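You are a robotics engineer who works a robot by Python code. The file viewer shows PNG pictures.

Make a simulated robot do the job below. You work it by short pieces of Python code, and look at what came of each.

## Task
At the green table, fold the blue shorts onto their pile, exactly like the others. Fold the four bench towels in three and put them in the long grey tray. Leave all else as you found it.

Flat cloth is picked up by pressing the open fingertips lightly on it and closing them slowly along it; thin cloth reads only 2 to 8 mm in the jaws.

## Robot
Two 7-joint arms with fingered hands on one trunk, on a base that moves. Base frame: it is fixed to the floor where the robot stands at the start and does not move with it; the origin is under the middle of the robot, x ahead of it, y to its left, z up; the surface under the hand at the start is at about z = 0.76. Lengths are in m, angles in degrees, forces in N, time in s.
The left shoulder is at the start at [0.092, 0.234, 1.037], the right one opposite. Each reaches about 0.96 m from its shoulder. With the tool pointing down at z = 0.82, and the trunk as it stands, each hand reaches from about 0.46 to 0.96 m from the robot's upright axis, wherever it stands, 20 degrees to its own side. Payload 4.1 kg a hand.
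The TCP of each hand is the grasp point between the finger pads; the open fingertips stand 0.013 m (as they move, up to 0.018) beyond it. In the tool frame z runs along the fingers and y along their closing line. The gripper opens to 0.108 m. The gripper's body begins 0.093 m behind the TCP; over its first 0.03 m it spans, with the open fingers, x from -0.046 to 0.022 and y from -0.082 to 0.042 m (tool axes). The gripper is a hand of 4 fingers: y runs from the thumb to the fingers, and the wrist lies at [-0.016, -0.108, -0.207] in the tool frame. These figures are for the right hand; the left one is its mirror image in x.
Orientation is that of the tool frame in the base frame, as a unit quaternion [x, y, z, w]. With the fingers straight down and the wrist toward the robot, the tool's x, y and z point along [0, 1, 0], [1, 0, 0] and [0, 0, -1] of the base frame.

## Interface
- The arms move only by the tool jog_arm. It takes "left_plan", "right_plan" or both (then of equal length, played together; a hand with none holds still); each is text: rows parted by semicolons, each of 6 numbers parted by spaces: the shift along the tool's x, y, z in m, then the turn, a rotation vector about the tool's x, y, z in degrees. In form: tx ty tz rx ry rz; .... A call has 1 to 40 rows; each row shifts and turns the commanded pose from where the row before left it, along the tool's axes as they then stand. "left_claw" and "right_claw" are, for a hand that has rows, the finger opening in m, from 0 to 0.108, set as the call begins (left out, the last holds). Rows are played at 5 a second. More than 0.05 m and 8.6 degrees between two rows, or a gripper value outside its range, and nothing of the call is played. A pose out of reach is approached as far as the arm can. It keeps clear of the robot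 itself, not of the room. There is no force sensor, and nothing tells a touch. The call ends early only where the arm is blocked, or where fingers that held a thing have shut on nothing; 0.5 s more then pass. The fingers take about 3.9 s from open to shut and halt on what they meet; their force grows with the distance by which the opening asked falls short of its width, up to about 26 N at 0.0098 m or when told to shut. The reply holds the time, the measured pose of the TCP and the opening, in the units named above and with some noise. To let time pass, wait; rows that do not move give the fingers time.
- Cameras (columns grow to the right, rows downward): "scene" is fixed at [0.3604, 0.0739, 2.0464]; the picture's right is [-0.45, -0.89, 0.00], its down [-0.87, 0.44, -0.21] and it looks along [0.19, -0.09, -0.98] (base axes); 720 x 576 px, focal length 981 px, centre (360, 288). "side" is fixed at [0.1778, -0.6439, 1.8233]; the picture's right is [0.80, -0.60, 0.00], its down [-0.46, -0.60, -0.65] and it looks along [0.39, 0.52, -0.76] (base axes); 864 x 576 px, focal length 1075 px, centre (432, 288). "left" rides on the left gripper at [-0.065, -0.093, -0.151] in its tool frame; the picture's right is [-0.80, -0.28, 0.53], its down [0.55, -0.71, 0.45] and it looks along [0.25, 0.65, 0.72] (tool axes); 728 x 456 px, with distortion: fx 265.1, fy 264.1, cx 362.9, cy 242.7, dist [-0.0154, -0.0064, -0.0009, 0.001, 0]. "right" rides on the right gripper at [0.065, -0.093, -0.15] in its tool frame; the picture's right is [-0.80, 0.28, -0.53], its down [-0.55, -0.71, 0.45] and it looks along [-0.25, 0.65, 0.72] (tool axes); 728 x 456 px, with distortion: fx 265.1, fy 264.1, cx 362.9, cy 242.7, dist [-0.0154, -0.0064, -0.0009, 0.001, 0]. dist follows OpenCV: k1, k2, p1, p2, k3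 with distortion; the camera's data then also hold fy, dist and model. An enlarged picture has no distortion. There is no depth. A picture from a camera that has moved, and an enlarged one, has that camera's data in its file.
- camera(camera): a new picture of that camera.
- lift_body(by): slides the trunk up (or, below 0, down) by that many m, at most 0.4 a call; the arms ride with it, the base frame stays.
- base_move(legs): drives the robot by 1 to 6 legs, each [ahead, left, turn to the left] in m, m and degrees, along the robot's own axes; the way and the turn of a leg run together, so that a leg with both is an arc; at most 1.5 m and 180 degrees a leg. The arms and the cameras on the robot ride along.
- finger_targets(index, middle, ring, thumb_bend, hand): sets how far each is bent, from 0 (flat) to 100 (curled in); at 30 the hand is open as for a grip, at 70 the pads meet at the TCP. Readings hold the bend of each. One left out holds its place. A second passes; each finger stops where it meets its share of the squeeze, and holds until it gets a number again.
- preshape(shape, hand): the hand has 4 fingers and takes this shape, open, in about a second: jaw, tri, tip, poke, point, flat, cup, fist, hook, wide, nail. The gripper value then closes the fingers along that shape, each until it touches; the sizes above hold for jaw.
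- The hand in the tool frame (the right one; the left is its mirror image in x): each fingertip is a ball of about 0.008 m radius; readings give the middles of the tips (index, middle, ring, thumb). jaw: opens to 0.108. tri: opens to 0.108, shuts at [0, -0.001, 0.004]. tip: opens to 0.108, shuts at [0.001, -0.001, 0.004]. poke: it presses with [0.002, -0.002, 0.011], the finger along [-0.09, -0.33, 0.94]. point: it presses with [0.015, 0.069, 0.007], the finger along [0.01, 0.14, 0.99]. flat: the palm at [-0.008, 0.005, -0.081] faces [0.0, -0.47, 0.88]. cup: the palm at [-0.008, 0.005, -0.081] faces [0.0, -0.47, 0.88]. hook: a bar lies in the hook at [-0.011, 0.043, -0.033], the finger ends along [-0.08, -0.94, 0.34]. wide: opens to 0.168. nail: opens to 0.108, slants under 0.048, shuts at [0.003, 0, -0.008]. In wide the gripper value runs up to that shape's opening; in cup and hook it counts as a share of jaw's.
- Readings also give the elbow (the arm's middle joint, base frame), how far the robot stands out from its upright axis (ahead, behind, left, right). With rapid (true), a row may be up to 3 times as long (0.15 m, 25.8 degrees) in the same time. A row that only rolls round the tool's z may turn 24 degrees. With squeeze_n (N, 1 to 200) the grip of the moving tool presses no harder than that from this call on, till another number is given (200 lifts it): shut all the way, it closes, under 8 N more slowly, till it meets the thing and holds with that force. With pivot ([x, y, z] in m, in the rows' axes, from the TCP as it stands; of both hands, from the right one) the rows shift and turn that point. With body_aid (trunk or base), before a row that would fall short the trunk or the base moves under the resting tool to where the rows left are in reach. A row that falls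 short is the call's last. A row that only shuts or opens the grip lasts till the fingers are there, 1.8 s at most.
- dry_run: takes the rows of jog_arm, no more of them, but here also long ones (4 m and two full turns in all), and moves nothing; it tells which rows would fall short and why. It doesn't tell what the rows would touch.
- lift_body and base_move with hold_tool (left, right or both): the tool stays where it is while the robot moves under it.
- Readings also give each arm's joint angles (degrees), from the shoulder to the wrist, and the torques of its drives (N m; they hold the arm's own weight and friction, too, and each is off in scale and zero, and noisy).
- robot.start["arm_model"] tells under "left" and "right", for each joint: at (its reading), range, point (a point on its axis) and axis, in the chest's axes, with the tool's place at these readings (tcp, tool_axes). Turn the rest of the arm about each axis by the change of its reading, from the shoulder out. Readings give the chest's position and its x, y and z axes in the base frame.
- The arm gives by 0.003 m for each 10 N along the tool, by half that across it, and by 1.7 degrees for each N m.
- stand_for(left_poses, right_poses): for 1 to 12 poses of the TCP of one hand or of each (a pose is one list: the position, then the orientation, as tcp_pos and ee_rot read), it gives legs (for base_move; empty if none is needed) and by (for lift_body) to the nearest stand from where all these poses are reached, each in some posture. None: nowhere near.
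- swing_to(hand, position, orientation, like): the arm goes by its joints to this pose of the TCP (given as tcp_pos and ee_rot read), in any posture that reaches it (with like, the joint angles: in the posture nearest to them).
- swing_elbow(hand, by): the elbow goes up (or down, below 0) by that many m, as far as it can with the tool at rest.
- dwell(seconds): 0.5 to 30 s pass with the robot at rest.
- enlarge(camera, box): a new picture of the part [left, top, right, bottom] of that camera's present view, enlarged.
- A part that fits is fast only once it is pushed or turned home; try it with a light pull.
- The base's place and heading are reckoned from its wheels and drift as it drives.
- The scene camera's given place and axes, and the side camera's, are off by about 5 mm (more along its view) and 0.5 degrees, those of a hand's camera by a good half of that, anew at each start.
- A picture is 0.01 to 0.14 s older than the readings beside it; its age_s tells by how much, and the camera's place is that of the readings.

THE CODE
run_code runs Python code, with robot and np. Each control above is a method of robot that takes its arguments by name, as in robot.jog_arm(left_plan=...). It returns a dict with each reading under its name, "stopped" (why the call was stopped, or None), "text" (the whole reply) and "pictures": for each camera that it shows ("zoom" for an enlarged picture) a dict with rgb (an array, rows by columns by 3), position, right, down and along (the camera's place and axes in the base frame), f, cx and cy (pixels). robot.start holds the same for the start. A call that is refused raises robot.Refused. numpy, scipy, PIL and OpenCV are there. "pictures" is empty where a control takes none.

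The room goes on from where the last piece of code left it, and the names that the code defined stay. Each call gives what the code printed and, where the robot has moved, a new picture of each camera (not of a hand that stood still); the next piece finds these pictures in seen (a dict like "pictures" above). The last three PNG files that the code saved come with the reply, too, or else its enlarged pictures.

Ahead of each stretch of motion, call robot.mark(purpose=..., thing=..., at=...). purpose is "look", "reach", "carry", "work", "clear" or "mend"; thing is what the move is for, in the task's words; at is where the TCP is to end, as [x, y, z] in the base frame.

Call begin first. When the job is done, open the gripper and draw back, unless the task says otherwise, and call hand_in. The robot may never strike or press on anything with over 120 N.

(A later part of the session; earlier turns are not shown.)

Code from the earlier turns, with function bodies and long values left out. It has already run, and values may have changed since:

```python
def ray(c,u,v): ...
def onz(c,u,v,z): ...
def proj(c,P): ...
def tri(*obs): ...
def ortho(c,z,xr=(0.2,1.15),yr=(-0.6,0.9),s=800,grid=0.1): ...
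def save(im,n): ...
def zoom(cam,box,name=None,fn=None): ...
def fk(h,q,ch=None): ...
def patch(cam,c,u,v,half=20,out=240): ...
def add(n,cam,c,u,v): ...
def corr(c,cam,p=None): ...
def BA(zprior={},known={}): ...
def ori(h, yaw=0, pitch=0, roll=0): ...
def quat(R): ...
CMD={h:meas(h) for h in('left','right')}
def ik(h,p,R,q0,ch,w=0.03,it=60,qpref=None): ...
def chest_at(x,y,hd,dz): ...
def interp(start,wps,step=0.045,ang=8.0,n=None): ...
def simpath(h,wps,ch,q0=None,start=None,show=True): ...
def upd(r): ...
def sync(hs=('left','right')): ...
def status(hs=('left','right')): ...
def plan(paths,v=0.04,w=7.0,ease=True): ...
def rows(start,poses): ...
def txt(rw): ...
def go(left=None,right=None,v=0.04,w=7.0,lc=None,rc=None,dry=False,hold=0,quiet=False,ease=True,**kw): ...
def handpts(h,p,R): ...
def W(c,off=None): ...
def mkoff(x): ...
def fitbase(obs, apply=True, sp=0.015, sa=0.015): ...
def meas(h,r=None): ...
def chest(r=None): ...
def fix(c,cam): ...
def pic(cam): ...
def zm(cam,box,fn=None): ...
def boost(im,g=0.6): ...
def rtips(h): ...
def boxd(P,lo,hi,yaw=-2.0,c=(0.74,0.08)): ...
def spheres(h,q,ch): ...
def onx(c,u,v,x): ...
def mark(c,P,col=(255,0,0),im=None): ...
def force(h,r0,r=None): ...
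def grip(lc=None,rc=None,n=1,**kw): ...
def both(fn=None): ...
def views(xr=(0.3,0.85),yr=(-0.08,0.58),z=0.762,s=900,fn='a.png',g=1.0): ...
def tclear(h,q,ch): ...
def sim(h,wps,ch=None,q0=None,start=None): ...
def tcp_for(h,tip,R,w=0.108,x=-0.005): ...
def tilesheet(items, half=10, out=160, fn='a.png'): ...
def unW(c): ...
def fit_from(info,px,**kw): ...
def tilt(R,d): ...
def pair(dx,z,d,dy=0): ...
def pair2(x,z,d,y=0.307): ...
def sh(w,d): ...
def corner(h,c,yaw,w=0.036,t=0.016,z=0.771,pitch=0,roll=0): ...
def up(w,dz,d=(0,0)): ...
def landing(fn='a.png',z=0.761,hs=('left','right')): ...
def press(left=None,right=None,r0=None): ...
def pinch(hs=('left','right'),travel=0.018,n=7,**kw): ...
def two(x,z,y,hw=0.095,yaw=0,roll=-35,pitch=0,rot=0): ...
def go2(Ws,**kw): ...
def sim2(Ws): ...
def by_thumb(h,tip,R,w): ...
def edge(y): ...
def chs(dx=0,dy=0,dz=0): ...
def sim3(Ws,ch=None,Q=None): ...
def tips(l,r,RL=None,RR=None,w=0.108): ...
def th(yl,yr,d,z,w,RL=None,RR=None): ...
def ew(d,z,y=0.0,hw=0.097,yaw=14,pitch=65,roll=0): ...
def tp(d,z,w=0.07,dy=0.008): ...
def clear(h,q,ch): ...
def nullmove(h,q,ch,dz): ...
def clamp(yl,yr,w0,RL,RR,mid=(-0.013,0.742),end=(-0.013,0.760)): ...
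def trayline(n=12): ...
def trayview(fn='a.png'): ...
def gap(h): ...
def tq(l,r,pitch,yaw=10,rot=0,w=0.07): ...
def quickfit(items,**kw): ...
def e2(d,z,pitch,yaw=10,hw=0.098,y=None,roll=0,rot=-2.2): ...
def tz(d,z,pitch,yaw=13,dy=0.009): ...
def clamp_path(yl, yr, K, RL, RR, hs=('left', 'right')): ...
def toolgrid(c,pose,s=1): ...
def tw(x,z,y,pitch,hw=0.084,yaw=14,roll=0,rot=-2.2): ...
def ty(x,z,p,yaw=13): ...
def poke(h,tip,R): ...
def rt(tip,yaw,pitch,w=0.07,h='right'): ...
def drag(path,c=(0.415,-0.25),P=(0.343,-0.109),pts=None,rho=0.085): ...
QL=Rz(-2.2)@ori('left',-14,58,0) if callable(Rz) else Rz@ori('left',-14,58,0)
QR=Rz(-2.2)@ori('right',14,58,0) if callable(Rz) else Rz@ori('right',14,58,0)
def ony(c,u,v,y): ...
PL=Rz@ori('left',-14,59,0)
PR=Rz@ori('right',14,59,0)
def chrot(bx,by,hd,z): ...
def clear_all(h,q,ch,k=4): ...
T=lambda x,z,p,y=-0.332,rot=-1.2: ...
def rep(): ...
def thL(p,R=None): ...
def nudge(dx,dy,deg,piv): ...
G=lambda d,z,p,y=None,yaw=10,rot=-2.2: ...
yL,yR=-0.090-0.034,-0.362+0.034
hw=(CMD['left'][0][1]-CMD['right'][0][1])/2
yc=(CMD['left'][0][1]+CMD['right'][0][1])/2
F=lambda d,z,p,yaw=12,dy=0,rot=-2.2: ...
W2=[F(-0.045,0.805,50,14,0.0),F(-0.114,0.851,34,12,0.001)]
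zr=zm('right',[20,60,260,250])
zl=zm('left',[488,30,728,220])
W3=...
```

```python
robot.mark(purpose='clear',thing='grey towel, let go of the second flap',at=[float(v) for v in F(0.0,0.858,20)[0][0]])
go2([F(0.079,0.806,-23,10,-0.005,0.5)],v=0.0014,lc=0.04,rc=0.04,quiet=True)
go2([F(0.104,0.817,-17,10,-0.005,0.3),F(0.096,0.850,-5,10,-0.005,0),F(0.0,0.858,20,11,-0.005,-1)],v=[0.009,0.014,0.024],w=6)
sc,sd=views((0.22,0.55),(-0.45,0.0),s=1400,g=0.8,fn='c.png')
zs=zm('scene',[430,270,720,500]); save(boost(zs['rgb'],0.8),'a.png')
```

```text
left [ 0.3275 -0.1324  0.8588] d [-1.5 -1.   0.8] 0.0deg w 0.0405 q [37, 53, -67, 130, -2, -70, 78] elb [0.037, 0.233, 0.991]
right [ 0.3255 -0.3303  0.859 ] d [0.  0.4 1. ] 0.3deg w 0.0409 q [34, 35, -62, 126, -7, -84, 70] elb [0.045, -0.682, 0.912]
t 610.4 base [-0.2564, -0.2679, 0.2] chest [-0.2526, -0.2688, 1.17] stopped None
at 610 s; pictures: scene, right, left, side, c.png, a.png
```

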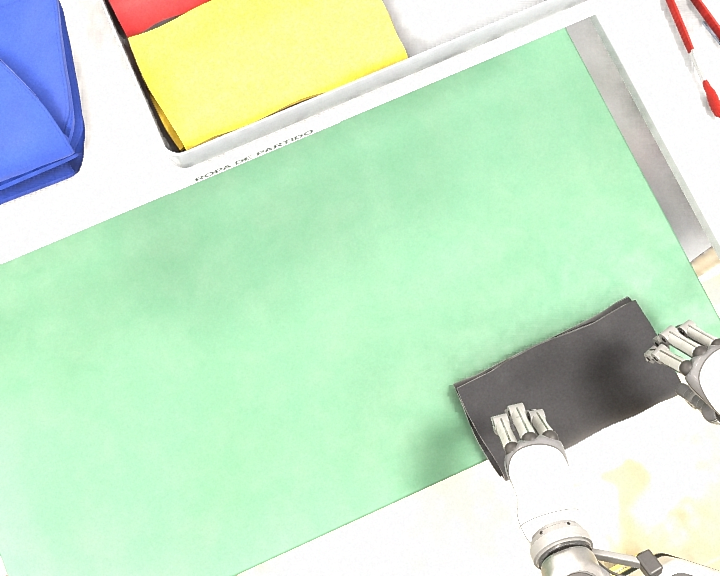

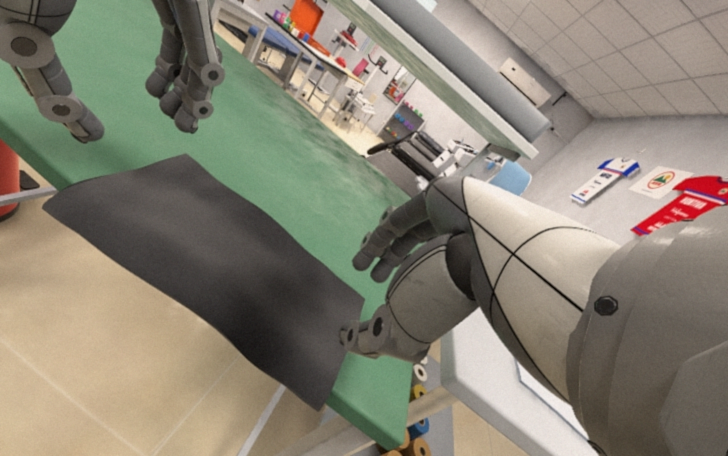

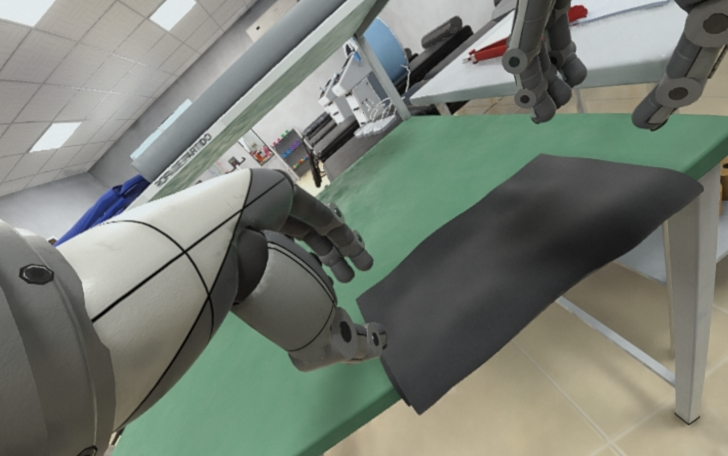

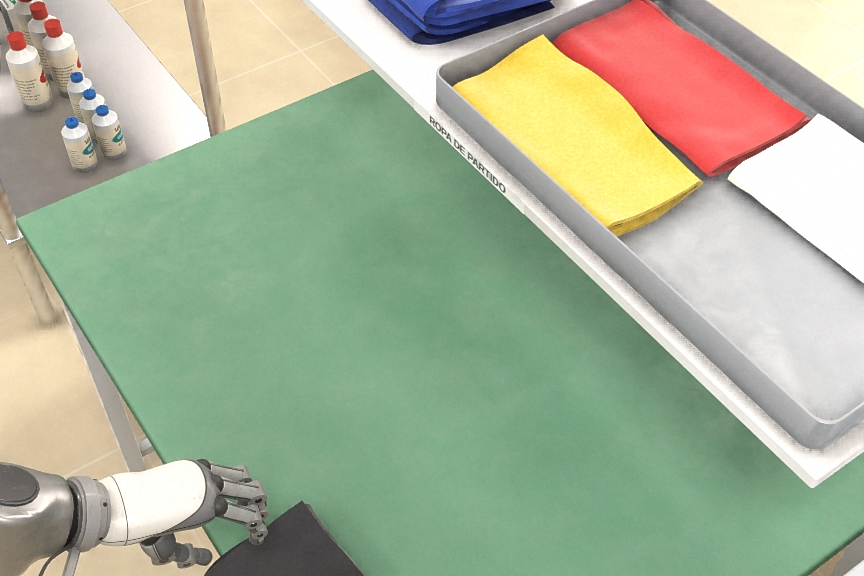

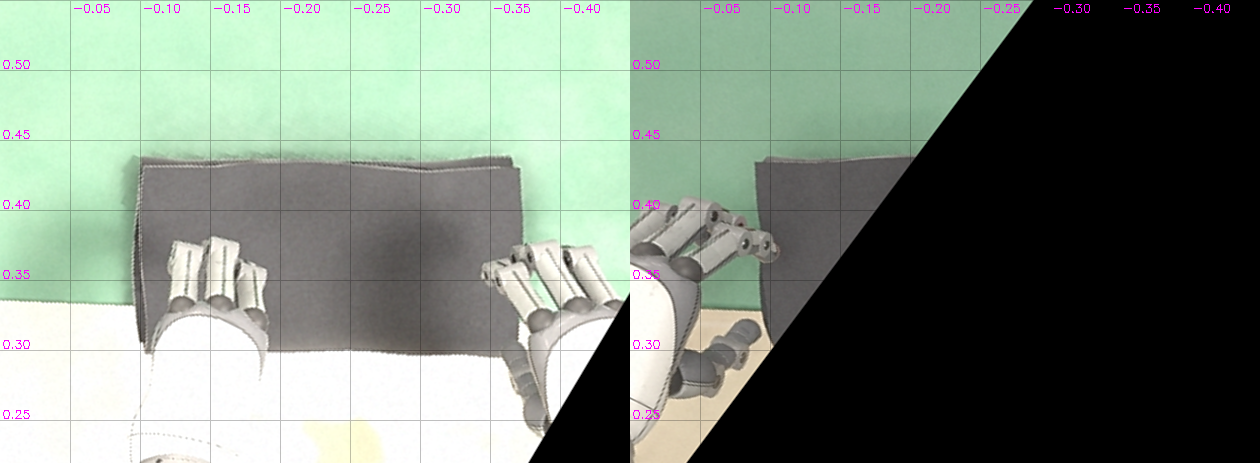

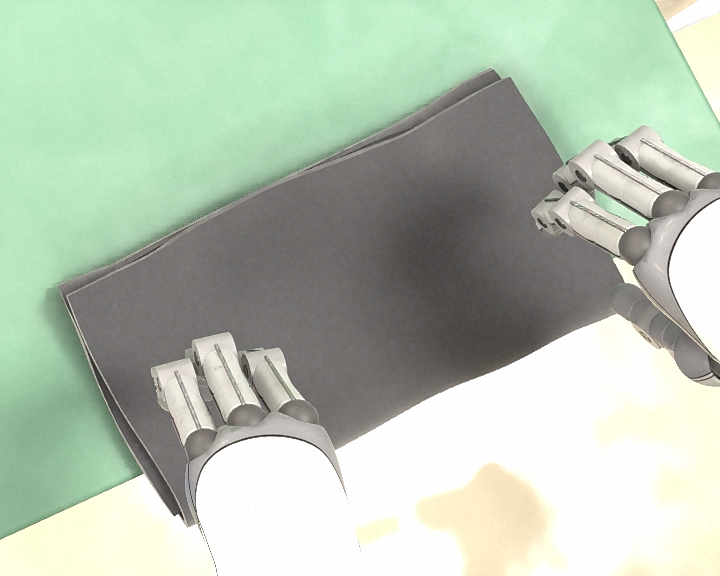

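```python
yc=-0.2325; yL,yR=yc+0.087,yc-0.087
Wc=[e2(-0.05,0.80,48,yaw=13,hw=0.089),th(yL,yR,-0.062,0.724,0.07,PL,PR),th(yL,yR,-0.037,0.715,0.07,PL,PR),th(yL,yR,-0.012,0.716,0.07,PL,PR)]
Qc=sim3(Wc)
robot.mark(purpose='reach',thing='folded grey towel',at=[float(v) for v in Wc[3][0][0]])
go2(Wc,v=[0.024,0.018,0.012,0.01],w=6,lc=0.07,rc=0.07)
zr=zm('right',[20,60,260,250]); zl=zm('left',[488,40,728,230])
save(boost(zr['rgb'],0.7),'a.png'); save(boost(zl['rgb'],0.7),'b.png')
```

```text
l [ 0.281 -0.144  0.8  ] e0.000 [ 14  47 -64 113 -63 -49 104] elb [-0.09  0.22  0.9 ] wr [ 0.07 -0.07  0.86] shelf (0.365, 12) table (0.176, 18)
l [ 0.287 -0.153  0.762] e0.000 [ 13  42 -64  98 -89 -50 128] elb [-0.09  0.2   0.88] wr [ 0.07 -0.07  0.78] shelf (0.423, 12) table (0.145, 18)
l [ 0.312 -0.153  0.753] e0.000 [ 15  41 -63  94 -89 -49 130] elb [-0.07  0.19  0.88] wr [ 0.09 -0.07  0.77] shelf (0.416, 12) table (0.121, 18)
l [ 0.337 -0.153  0.754] e0.000 [ 18  40 -63  91 -89 -47 132] elb [-0.06  0.19  0.88] wr [ 0.12 -0.07  0.77] shelf (0.394, 12) table (0.106, 18)
r [ 0.274 -0.321  0.8  ] e0.000 [ 17  34 -70 112 -61 -64  94] elb [-0.05 -0.7   0.86] wr [ 0.05 -0.38  0.86] shelf (0.351, 12) table (0.177, 18)
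r [ 0.281 -0.314  0.762] e0.000 [ 16  32 -72  97 -81 -62 115] elb [-0.05 -0.68  0.85] wr [ 0.06 -0.38  0.78] shelf (0.416, 12) table (0.146, 18)
r [ 0.306 -0.314  0.753] e0.000 [ 19  31 -71  92 -81 -61 118] elb [-0.03 -0.68  0.85] wr [ 0.08 -0.38  0.77] shelf (0.409, 12) table (0.122, 18)
r [ 0.331 -0.314  0.754] e0.000 [ 21  31 -70  90 -79 -59 119] elb [-0.02 -0.67  0.86] wr [ 0.11 -0.38  0.77] shelf (0.388, 12) table (0.107, 18)
left [ 0.3344 -0.1538  0.7558] d [-2.3 -0.9  1.4] 0.3deg w 0.0692 q [18, 41, -64, 92, -88, -48, 131] elb [-0.053, 0.192, 0.885]
right [ 0.3296 -0.3132  0.7555] d [-1.   0.4  1.1] 0.3deg w 0.0695 q [22, 31, -72, 90, -78, -61, 118] elb [-0.032, -0.672, 0.858]
t 613.5 base [-0.2564, -0.2679, 0.2] chest [-0.2539, -0.2688, 1.1703] stopped None
at 613 s; pictures: scene, right, left, side, a.png, b.png
```

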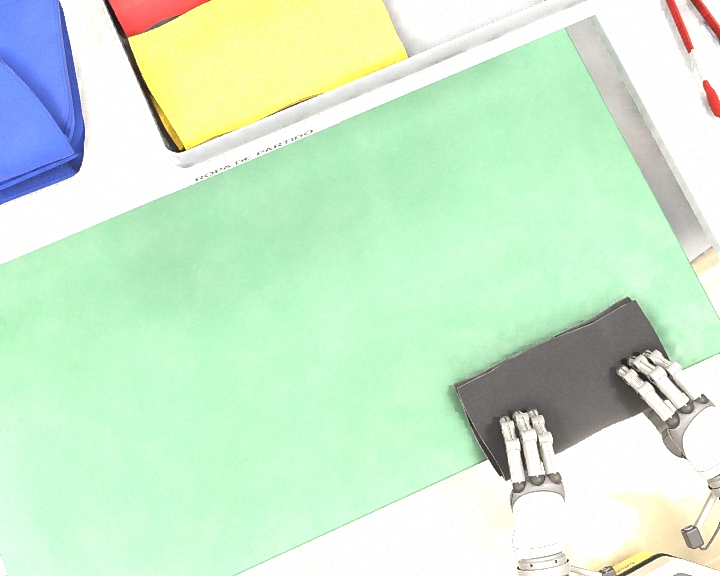

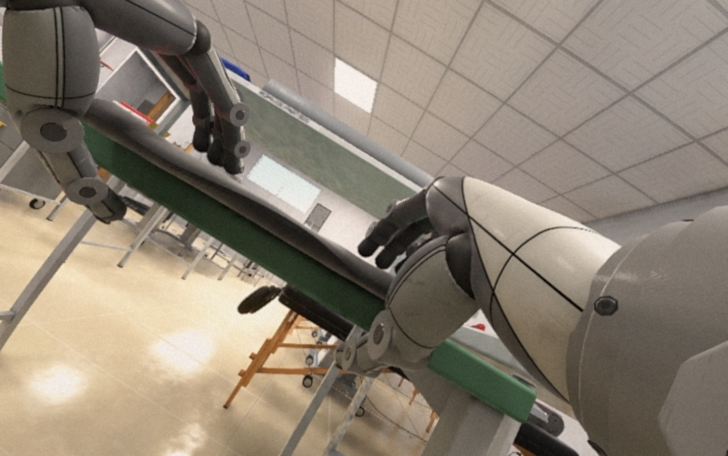

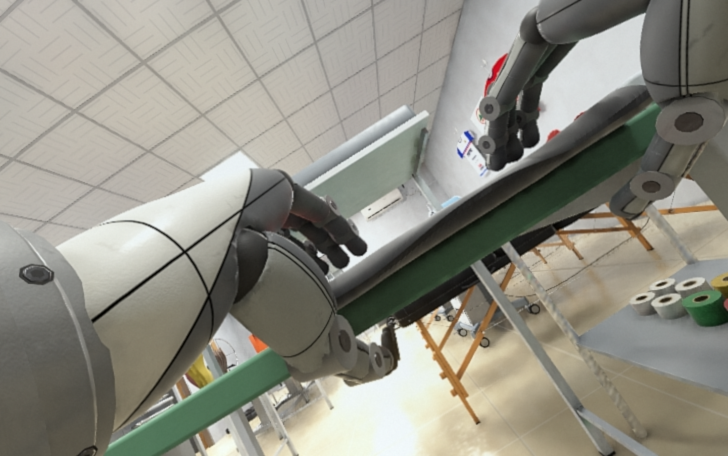

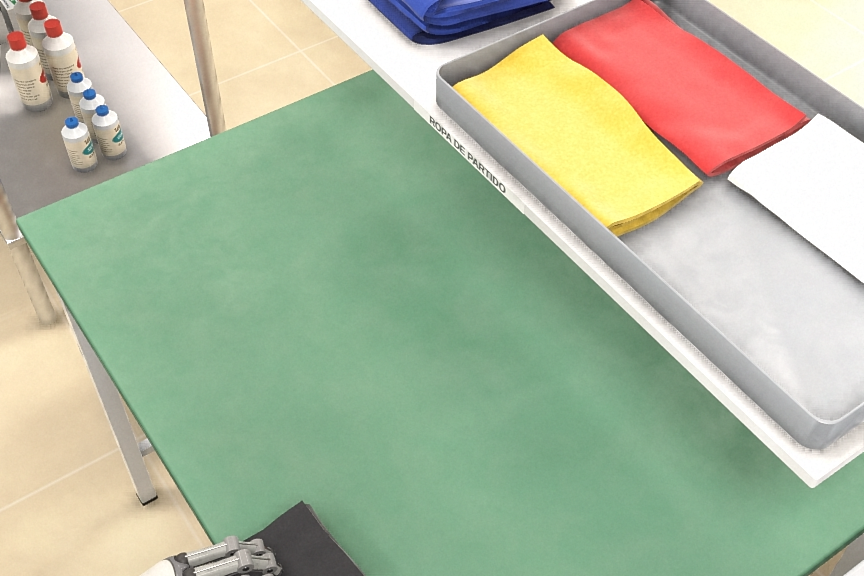

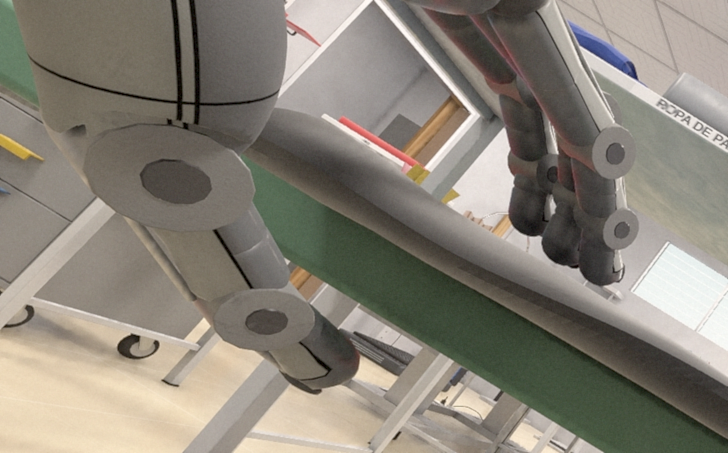

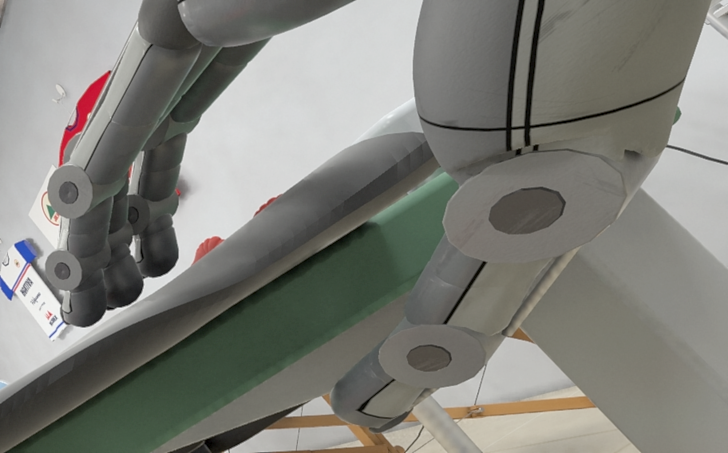

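```python
sync()
clamp_path(yL,yR,[(0.07,-0.012,0.716),(0.05,-0.012,0.729),(0.025,-0.012,0.7465),(0,-0.011,0.7605)],PL,PR)
zr=zm('right',[20,60,260,250]); zl=zm('left',[488,40,728,230])
save(boost(zr['rgb'],0.7),'a.png'); save(boost(zl['rgb'],0.7),'b.png')
sc,sd=views((0.22,0.55),(-0.45,0.0),s=1400,g=0.8,fn='c.png')
```

```text
left w 0.0 [66.0, 68.0, 70.0, 68.0] d [ 0.1 -0.3  3.1] [[-0.009, 0.006, 0.006], [0.008, 0.008, 0.006], [0.028, 0.005, 0.002], [-0.001, -0.011, 0.003]] None 617.0
right w 0.0013 [69.0, 70.0, 71.0, 65.0] d [0.9 1.  4.5] [[0.011, 0.006, 0.005], [-0.01, 0.007, 0.005], [-0.027, 0.004, 0.002], [0.001, -0.012, 0.002]] None 617.0
at 617 s; pictures: scene, right, left, side, a.png, b.png, c.png
```

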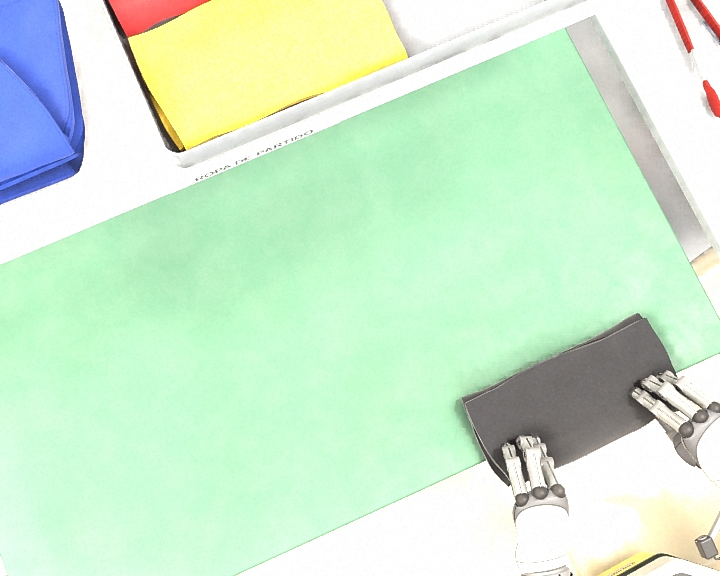

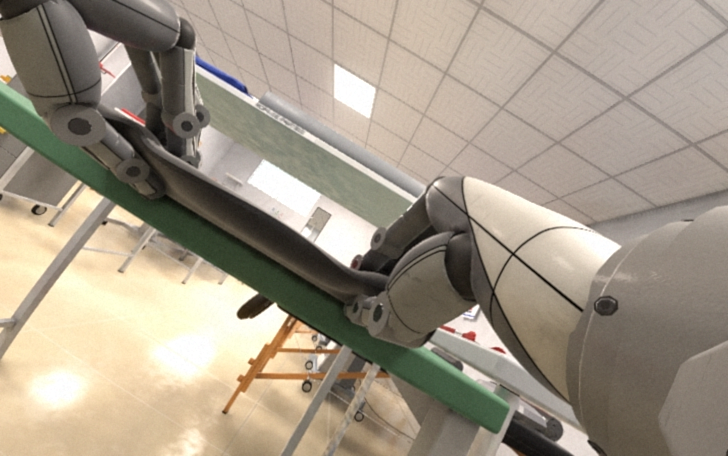

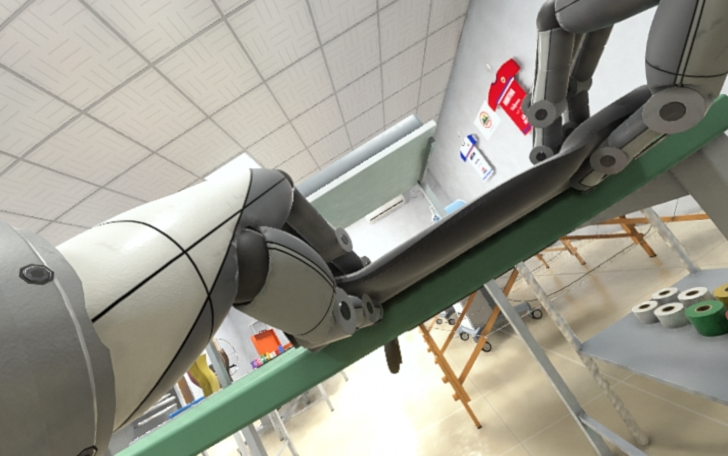

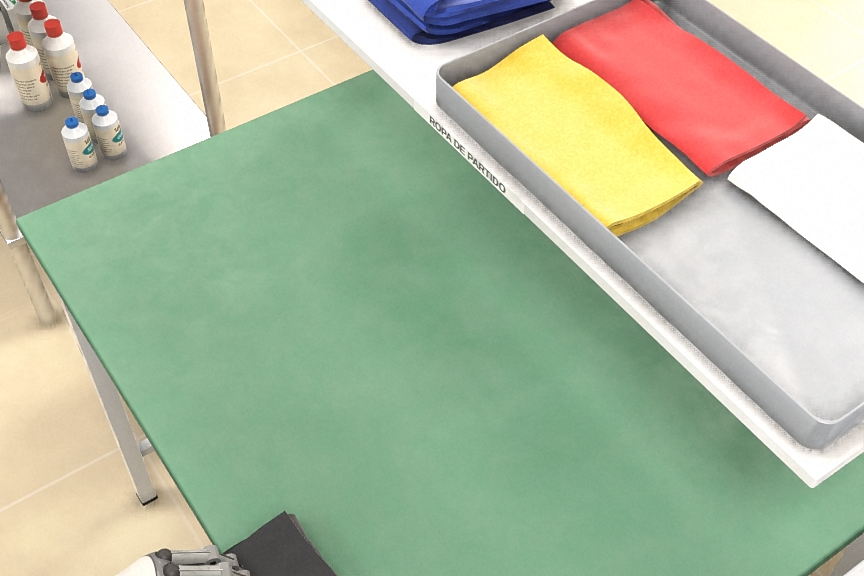

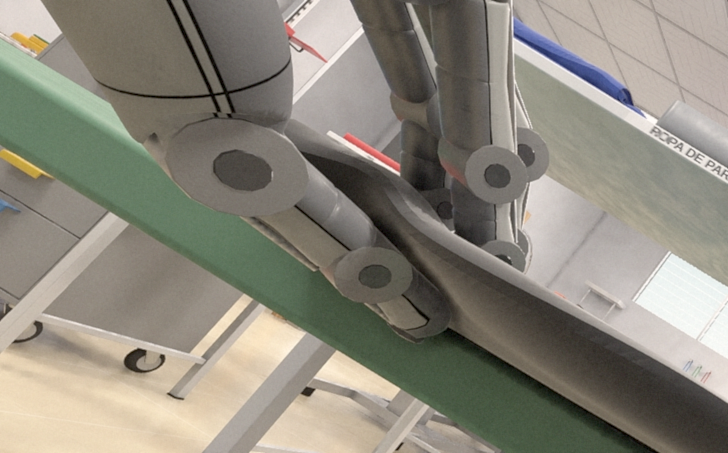

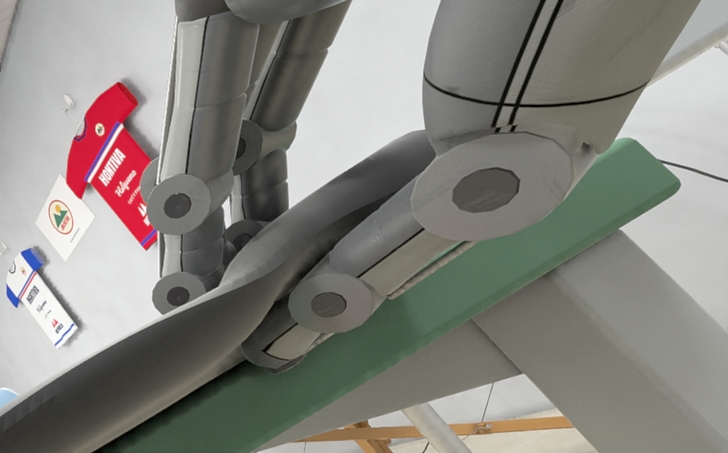

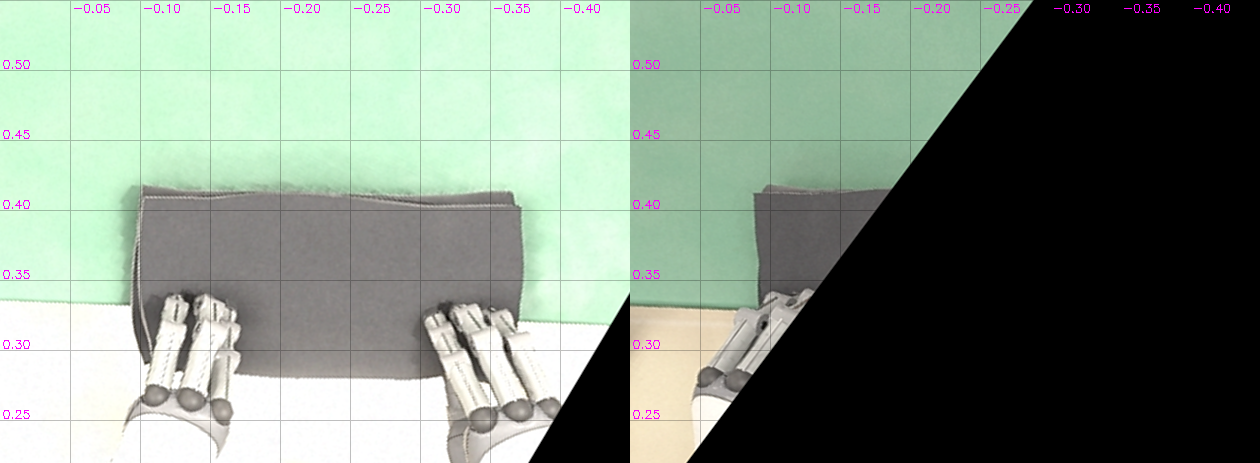

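```python
hwp=(CMD['left'][0][1]-CMD['right'][0][1])/2; print(hwp)
Wl=[tw(0.322,0.797,yc,55,hwp),tw(0.37,0.875,-0.245,44,hwp),tw(0.46,0.96,-0.28,38,hwp,rot=-2.6),tw(0.555,1.06,-0.318,33,hwp,rot=-3.0)]
Ql=sim3(Wl)
T=lambda x,z,p,y=-0.323,rot=-3.4: tw(x,z,y,p,hwp,rot=rot)
Wt=[T(0.895,1.18,32),T(0.897,1.147,31),T(0.882,1.138,30),T(0.861,1.126,28),T(0.841,1.113,26),T(0.826,1.097,25),T(0.821,1.088,24),T(0.812,1.093,24),T(0.792,1.104,24),T(0.776,1.125,24),T(0.761,1.16,24)]
ch=chrot(0.005,-0.27,0,1.33); sim3(Wt,ch=ch,Q=Ql)
q=Ql['right'].copy()
for w in Wt[4:]:
    for _ in range(10): q,e=ik('right',w[1][0],w[1][1],q,ch)
    print(w[1][0].round(3),clear_all('right',q,ch,5))
```

```text
0.0846864258184738
l [ 0.325 -0.148  0.797] e0.000 [ 18  44 -63 102 -75 -46 118] elb [-0.06  0.21  0.9 ] wr [ 0.11 -0.07  0.83] shelf (0.382, 12) table (0.141, 18)
l [ 0.373 -0.16   0.875] e0.000 [ 30  47 -64 114 -37 -51  91] elb [0.01 0.21 0.94] wr [ 0.16 -0.08  0.95] shelf (0.301, 12) table (0.147, 3)
l [ 0.464 -0.195  0.96 ] e0.000 [ 50  44 -65 110  -9 -55  81] elb [0.11 0.18 1.02] wr [ 0.26 -0.12  1.06] shelf (0.186, 12) table (0.16, 2)
l [ 0.559 -0.233  1.06 ] e0.000 [ 70  40 -65  95  16 -53  71] elb [0.18 0.12 1.11] wr [ 0.37 -0.16  1.17] shelf (0.091, 12) table (0.194, 2)
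r [ 0.319 -0.317  0.797] e0.000 [ 21  34 -69 101 -69 -59 107] elb [-0.02 -0.69  0.87] wr [ 0.1  -0.38  0.83] shelf (0.375, 12) table (0.142, 18)
r [ 0.367 -0.33   0.875] e0.000 [ 30  37 -64 114 -38 -63  85] elb [ 0.03 -0.7   0.9 ] wr [ 0.15 -0.39  0.95] shelf (0.294, 12) table (0.148, 3)
r [ 0.456 -0.365  0.96 ] e0.000 [ 44  43 -58 114 -11 -62  77] elb [ 0.1  -0.72  0.99] wr [ 0.25 -0.42  1.06] shelf (0.18, 12) table (0.163, 2)
r [ 0.551 -0.403  1.06 ] e0.000 [ 60  48 -55 103  15 -57  67] elb [ 0.15 -0.71  1.09] wr [ 0.35 -0.46  1.17] shelf (0.086, 12) table (0.197, 2)
l [ 0.9   -0.238  1.18 ] e0.000 [ 73  30 -68  69  20 -37  66] elb [0.45 0.06 1.27] wr [ 0.71 -0.16  1.3 ] shelf (0.078, 16) table (0.413, 2)
l [ 0.902 -0.238  1.147] e0.000 [ 71  28 -69  67  18 -35  66] elb [0.45 0.05 1.25] wr [ 0.72 -0.16  1.27] shelf (0.046, 15) table (0.384, 2)
l [ 0.887 -0.238  1.138] e0.000 [ 70  29 -69  70  18 -38  67] elb [0.45 0.06 1.25] wr [ 0.7  -0.16  1.26] shelf (0.038, 16) table (0.379, 2)
l [ 0.866 -0.238  1.126] e0.000 [ 69  31 -69  76  18 -41  68] elb [0.44 0.07 1.24] wr [ 0.69 -0.17  1.26] shelf (0.028, 15) table (0.374, 2)
l [ 0.846 -0.238  1.113] e0.000 [ 68  32 -70  80  19 -44  68] elb [0.44 0.08 1.24] wr [ 0.67 -0.17  1.25] shelf (0.017, 15) table (0.369, 2)
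l [ 0.831 -0.238  1.097] e0.000 [ 66  33 -70  82  17 -46  69] elb [0.43 0.09 1.23] wr [ 0.66 -0.17  1.24] shelf (0.002, 16) table (0.357, 2)
l [ 0.826 -0.238  1.088] e0.000 [ 66  33 -70  83  18 -46  69] elb [0.43 0.09 1.23] wr [ 0.66 -0.17  1.23] shelf (0.0, 15) table (0.352, 2)
l [ 0.817 -0.238  1.093] e0.000 [ 65  34 -70  85  18 -48  70] elb [0.43 0.09 1.23] wr [ 0.65 -0.17  1.24] shelf (0.0, 15) table (0.356, 2)
l [ 0.797 -0.238  1.104] e0.000 [ 65  36 -70  91  17 -52  71] elb [0.43 0.11 1.23] wr [ 0.63 -0.17  1.25] shelf (0.002, 15) table (0.361, 2)
l [ 0.781 -0.238  1.125] e0.000 [ 66  38 -69  96  18 -55  71] elb [0.43 0.12 1.24] wr [ 0.61 -0.17  1.27] shelf (0.0, 16) table (0.377, 2)
l [ 0.766 -0.238  1.16 ] e0.000 [ 68  40 -68 101  22 -59  71] elb [0.43 0.12 1.26] wr [ 0.6  -0.17  1.31] shelf (0.013, 16) table (0.405, 2)
r [ 0.89  -0.408  1.18 ] e0.000 [ 63  40 -57  80  17 -44  63] elb [ 0.43 -0.66  1.24] wr [ 0.69 -0.46  1.3 ] shelf (0.038, 16) table (0.416, 2)
r [ 0.892 -0.408  1.147] e0.000 [ 61  39 -58  78  16 -42  63] elb [ 0.43 -0.66  1.22] wr [ 0.7  -0.46  1.27] shelf (0.007, 16) table (0.386, 2)
r [ 0.877 -0.408  1.138] e0.000 [ 60  40 -58  81  15 -44  64] elb [ 0.42 -0.67  1.22] wr [ 0.69 -0.46  1.26] shelf (0.003, 16) table (0.381, 2)
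r [ 0.856 -0.408  1.126] e0.000 [ 59  41 -58  86  16 -47  64] elb [ 0.41 -0.68  1.22] wr [ 0.67 -0.46  1.26] shelf (0.001, 16) table (0.376, 2)
r [ 0.836 -0.408  1.113] e0.000 [ 57  43 -59  89  17 -50  65] elb [ 0.41 -0.69  1.21] wr [ 0.65 -0.46  1.25] shelf (0.0, 16) table (0.371, 2)
r [ 0.821 -0.408  1.097] e0.000 [ 55  43 -59  92  15 -51  66] elb [ 0.4  -0.69  1.2 ] wr [ 0.64 -0.46  1.24] shelf (0.0, 16) table (0.358, 2)
r [ 0.816 -0.408  1.088] e0.000 [ 55  43 -59  92  16 -51  66] elb [ 0.4  -0.69  1.2 ] wr [ 0.64 -0.46  1.23] shelf (0.0, 15) table (0.353, 2)
r [ 0.807 -0.408  1.093] e0.000 [ 55  44 -59  95  16 -53  66] elb [ 0.39 -0.7   1.2 ] wr [ 0.63 -0.46  1.24] shelf (0.0, 15) table (0.358, 2)
r [ 0.787 -0.408  1.104] e0.000 [ 54  46 -59 100  16 -56  67] elb [ 0.39 -0.71  1.2 ] wr [ 0.61 -0.46  1.25] shelf (0.0, 16) table (0.363, 2)
r [ 0.771 -0.408  1.125] e0.000 [ 54  48 -58 105  17 -59  67] elb [ 0.39 -0.72  1.21] wr [ 0.59 -0.46  1.27] shelf (0.0, 15) table (0.379, 2)
r [ 0.756 -0.408  1.16 ] e0.000 [ 57  50 -57 109  20 -63  67] elb [ 0.39 -0.73  1.23] wr [ 0.58 -0.46  1.31] shelf (0.01, 16) table (0.407, 2)
[ 0.836 -0.408  1.113] [('right', 16, 0.0), ('floor', 16, 0.017), ('floor', 15, 0.017), ('right', 15, 0.028), ('right', 12, 0.043)]
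[ 0.821 -0.408  1.097] [('right', 16, 0.0), ('floor', 15, 0.002), ('floor', 16, 0.002), ('right', 12, 0.025), ('right', 15, 0.027)]
[ 0.816 -0.408  1.088] [('floor', 15, 0.0), ('floor', 16, 0.0), ('right', 16, 0.001), ('right', 12, 0.016), ('right', 15, 0.027)]
[ 0.807 -0.408  1.093] [('floor', 15, 0.0), ('floor', 16, 0.0), ('right', 16, 0.0), ('right', 12, 0.02), ('near', 15, 0.024)]
[ 0.787 -0.408  1.104] [('right', 16, 0.0), ('near', 15, 0.004), ('floor', 15, 0.01), ('floor', 16, 0.01), ('near', 16, 0.012)]
[ 0.771 -0.408  1.125] [('near', 16, 0.001), ('right', 16, 0.001), ('near', 15, 0.007), ('right', 15, 0.024), ('floor', 16, 0.031)]
[ 0.756 -0.408  1.16 ] [('near', 16, 0.029), ('right', 16, 0.029), ('near', 15, 0.033), ('right', 15, 0.04), ('floor', 16, 0.066)]
at 617 s; pictures: none, as the robot has not moved
```

```python
robot.mark(purpose='carry',thing='folded grey towel to the long grey tray',at=[0.826,-0.238,1.088])
go2(Wl,v=[0.012,0.022,0.028,0.028],w=6)
zs=zm('scene',[455,150,615,278]); save(boost(zs['rgb'],0.8),'a.png')
zr=zm('right',[60,100,460,440]); zl=zm('left',[280,90,700,440])
save(boost(zr['rgb'],0.7),'b.png'); save(boost(zl['rgb'],0.7),'c.png')
```

```text
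left [ 0.5588 -0.2351  1.0597] d [-0.6 -1.7 -0.3] 0.4deg w 0.0 q [70, 41, -66, 97, 16, -53, 72] elb [0.179, 0.118, 1.115]
right [ 0.5509 -0.4009  1.0598] d [ 0.3  1.7 -0.2] 0.7deg w 0.0 q [60, 48, -54, 104, 15, -58, 67] elb [0.135, -0.719, 1.083]
t 621.3 base [-0.2564, -0.2679, 0.2] chest [-0.2512, -0.2696, 1.1706] stopped None
at 621 s; pictures: scene, right, left, side, a.png, b.png, c.png
```

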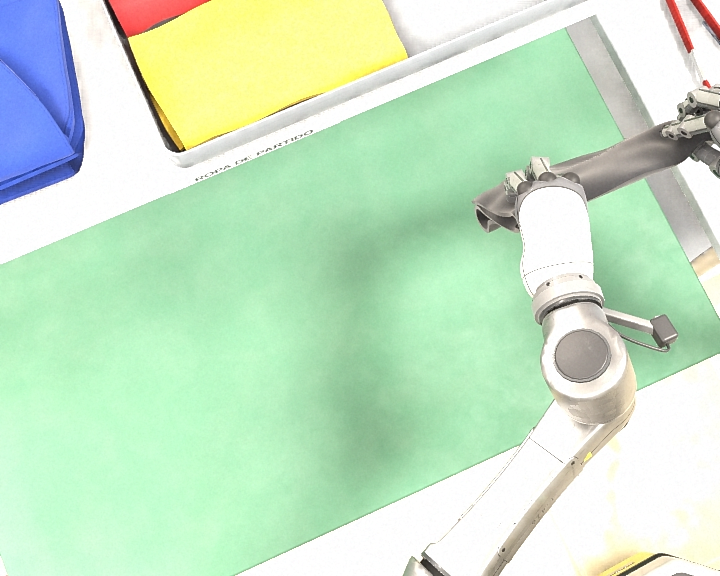

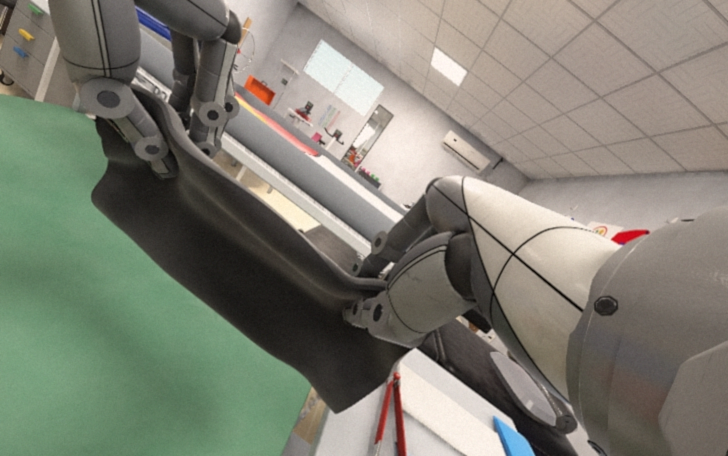

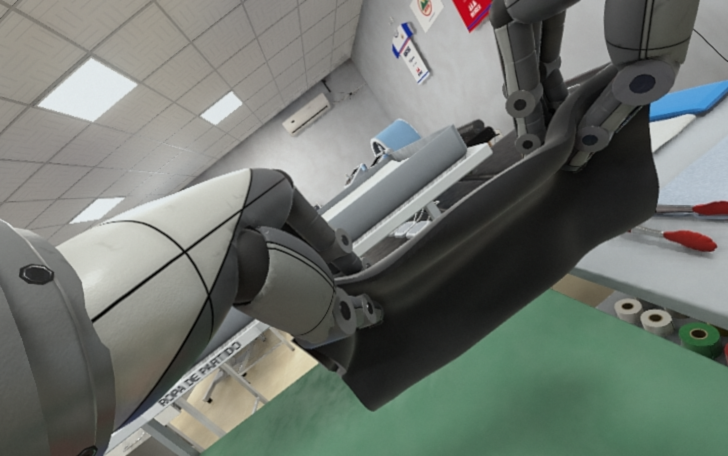

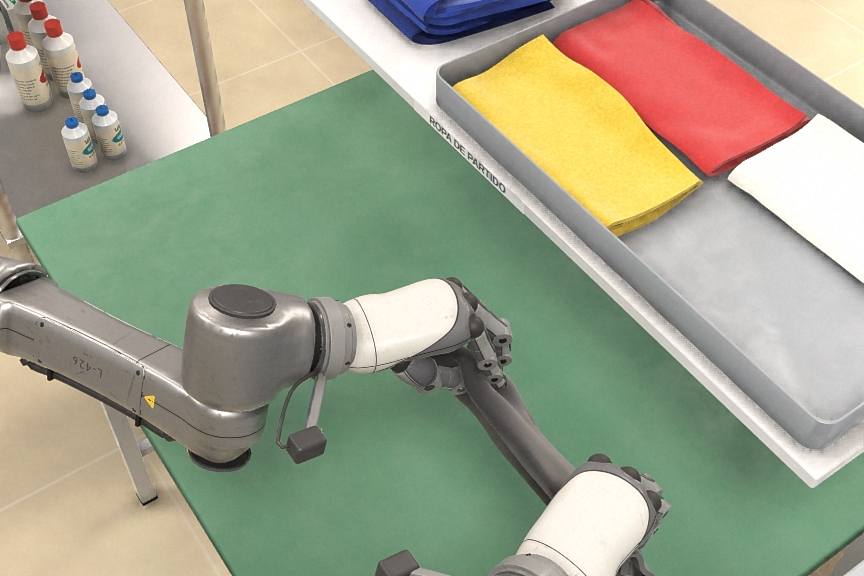

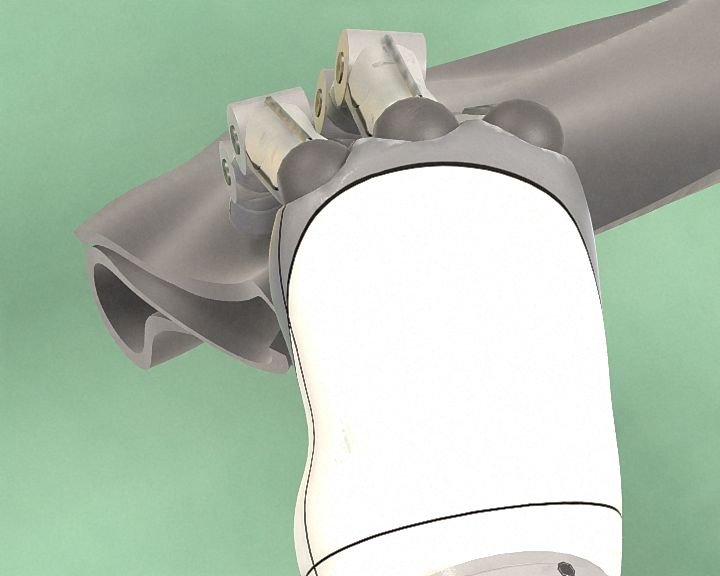

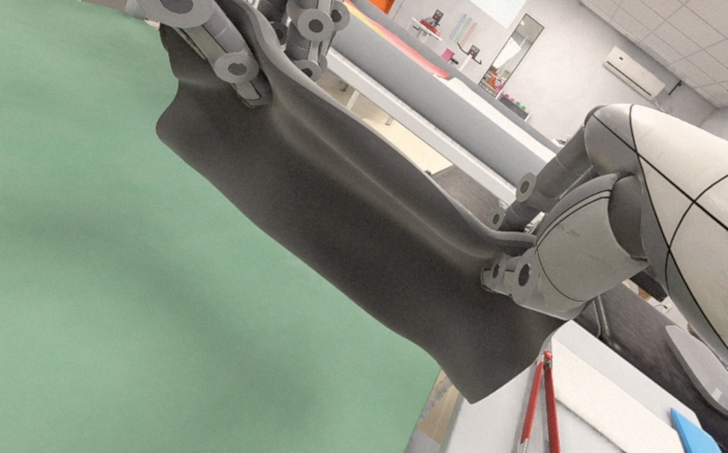

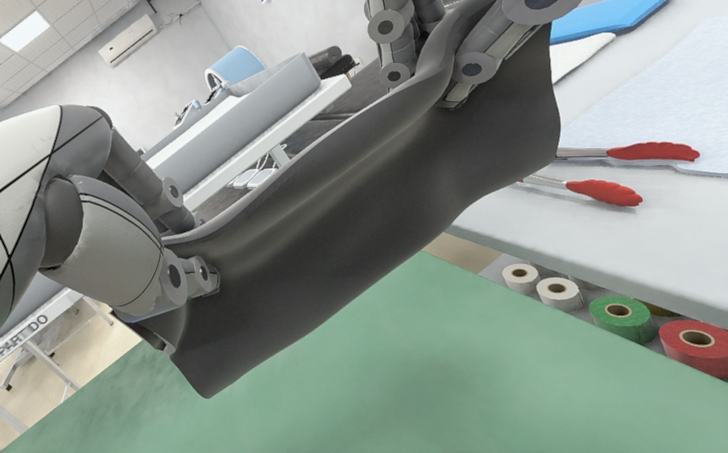

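```python
cl=pic('left');cr=pic('right')
print(tri((cl,372,411),(cr,92,198)),tri((cl,655,212),(cr,336,413)))
r=upd(robot.lift_body(by=0.16)); sync()
r=upd(robot.base_move(legs=[[0.258,-0.004,0]])); sync(); status()
trayview('a.png')
```

```text
(array([ 0.5568, -0.1864,  0.9852]), [0.0015, 0.0015]) (array([ 0.537 , -0.4415,  0.9747]), [0.0005, 0.0005])
left [ 0.8241 -0.227   1.2197] d [0. 0. 0.] 0.0deg w 0.0 q [70, 41, -66, 97, 16, -53, 73] elb [0.441, 0.119, 1.276]
right [ 0.8175 -0.3927  1.2198] d [0. 0. 0.] 0.0deg w 0.0 q [60, 48, -55, 104, 15, -58, 68] elb [0.404, -0.721, 1.245]
t 627.0 base [0.0069, -0.2744, 0.6] chest [0.015, -0.2733, 1.3302] stopped None
at 627 s; pictures: scene, right, left, side, a.png
```

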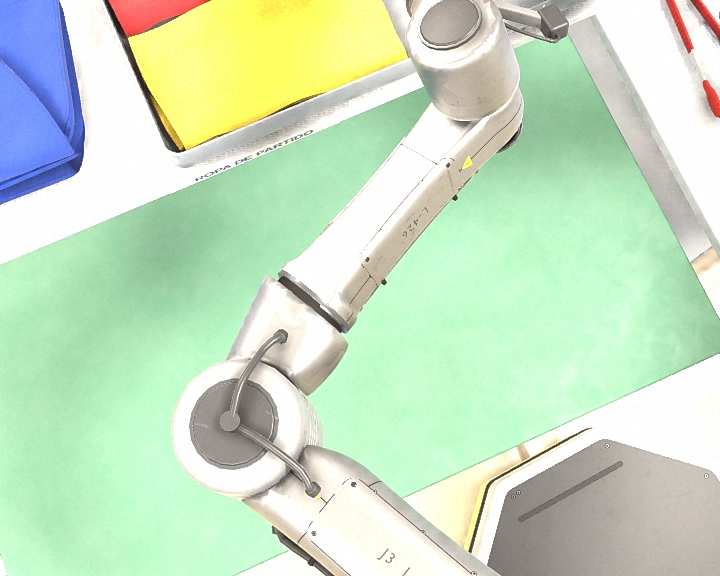

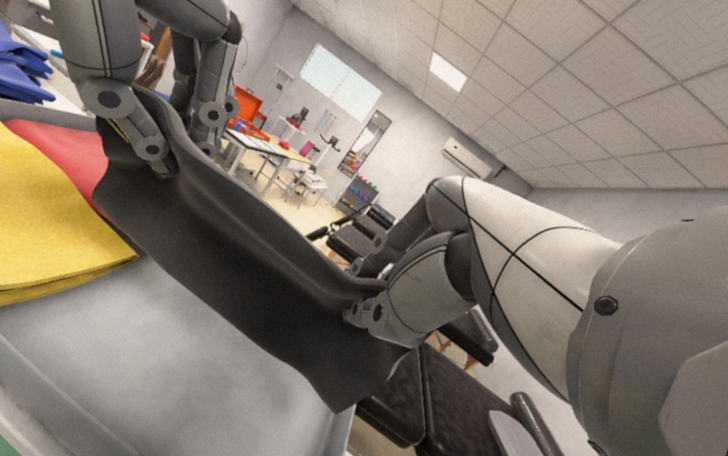

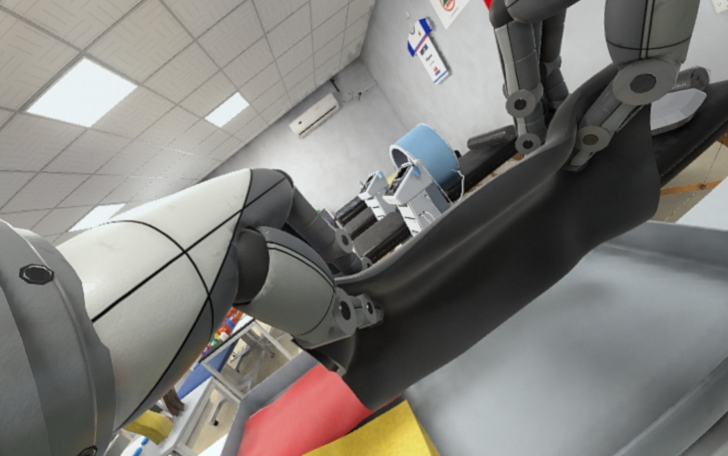

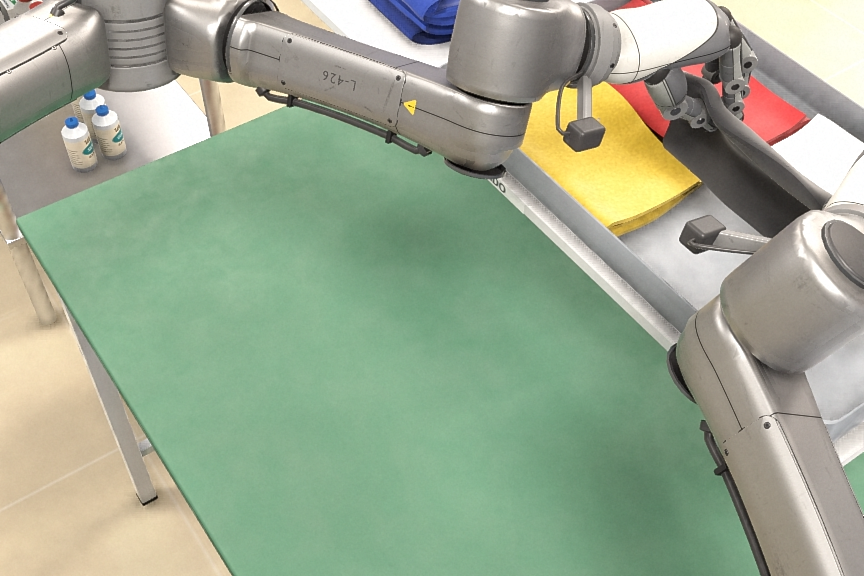

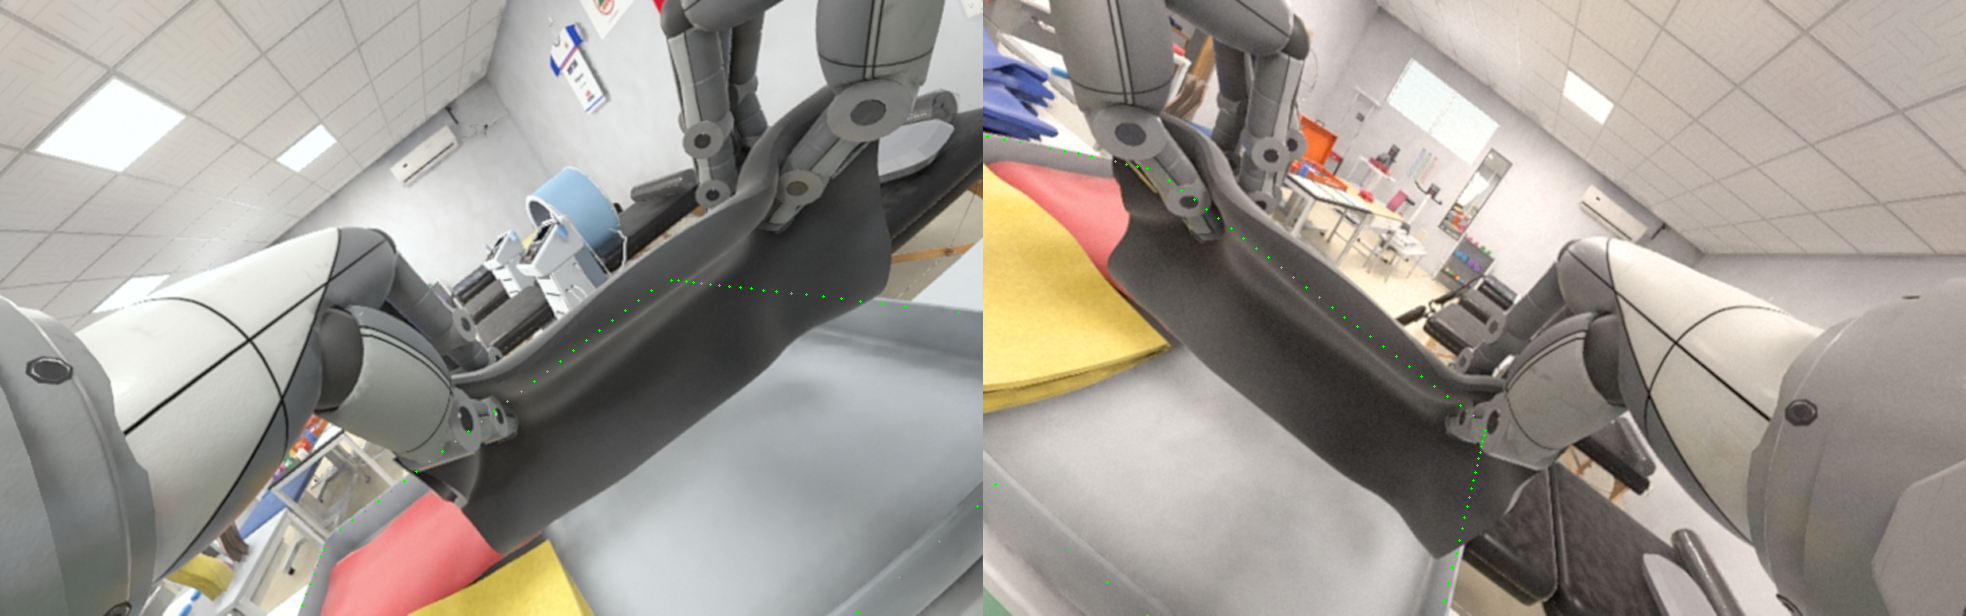

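```python
cl=pic('left');cr=pic('right')
print('yellow far corner',tri((cl,407,400),(cr,140,258)),' world was (0.890,-0.182,1.062)')
print('yellow edge',onz(cl,440,455,1.06).round(3),onz(cr,0,306,1.058).round(3),onz(cr,70,290,1.058).round(3))
print('right rim',onz(cl,650,221,1.099).round(3),onz(cl,727,229,1.099).round(3),onz(cr,355,410,1.099).round(3),onz(cr,346,455,1.099).round(3))
print('near rim',onz(cr,0,385,1.099).round(3),onz(cr,70,450,1.099).round(3),onz(cl,727,400,1.099).round(3),onz(cl,660,452,1.099).round(3))
print('packet',tri((cl,372,411),(cr,92,198)),tri((cl,655,212),(cr,336,413)))
zr=zm('right',[0,290,240,456]); zl=zm('left',[520,310,728,456]); save(zr['rgb'],'a.png'); save(zl['rgb'],'b.png')
```

```text
yellow far corner (array([ 0.8945, -0.1844,  1.0604]), [0.0, 0.0])  world was (0.890,-0.182,1.062)
yellow edge [ 0.826 -0.19   1.06 ] [ 0.775 -0.186  1.058] [ 0.819 -0.193  1.058]
right rim [ 0.834 -0.463  1.099] [ 0.783 -0.462  1.099] [ 0.857 -0.469  1.099] [ 0.811 -0.468  1.099]
near rim [ 0.724 -0.263  1.099] [ 0.721 -0.314  1.099] [ 0.724 -0.339  1.099] [ 0.728 -0.297  1.099]
packet (array([ 0.8217, -0.1782,  1.145 ]), [0.0013, 0.0013]) (array([ 0.8048, -0.434 ,  1.1339]), [0.0004, 0.0004])
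at 627 s; pictures: a.png, b.png
```

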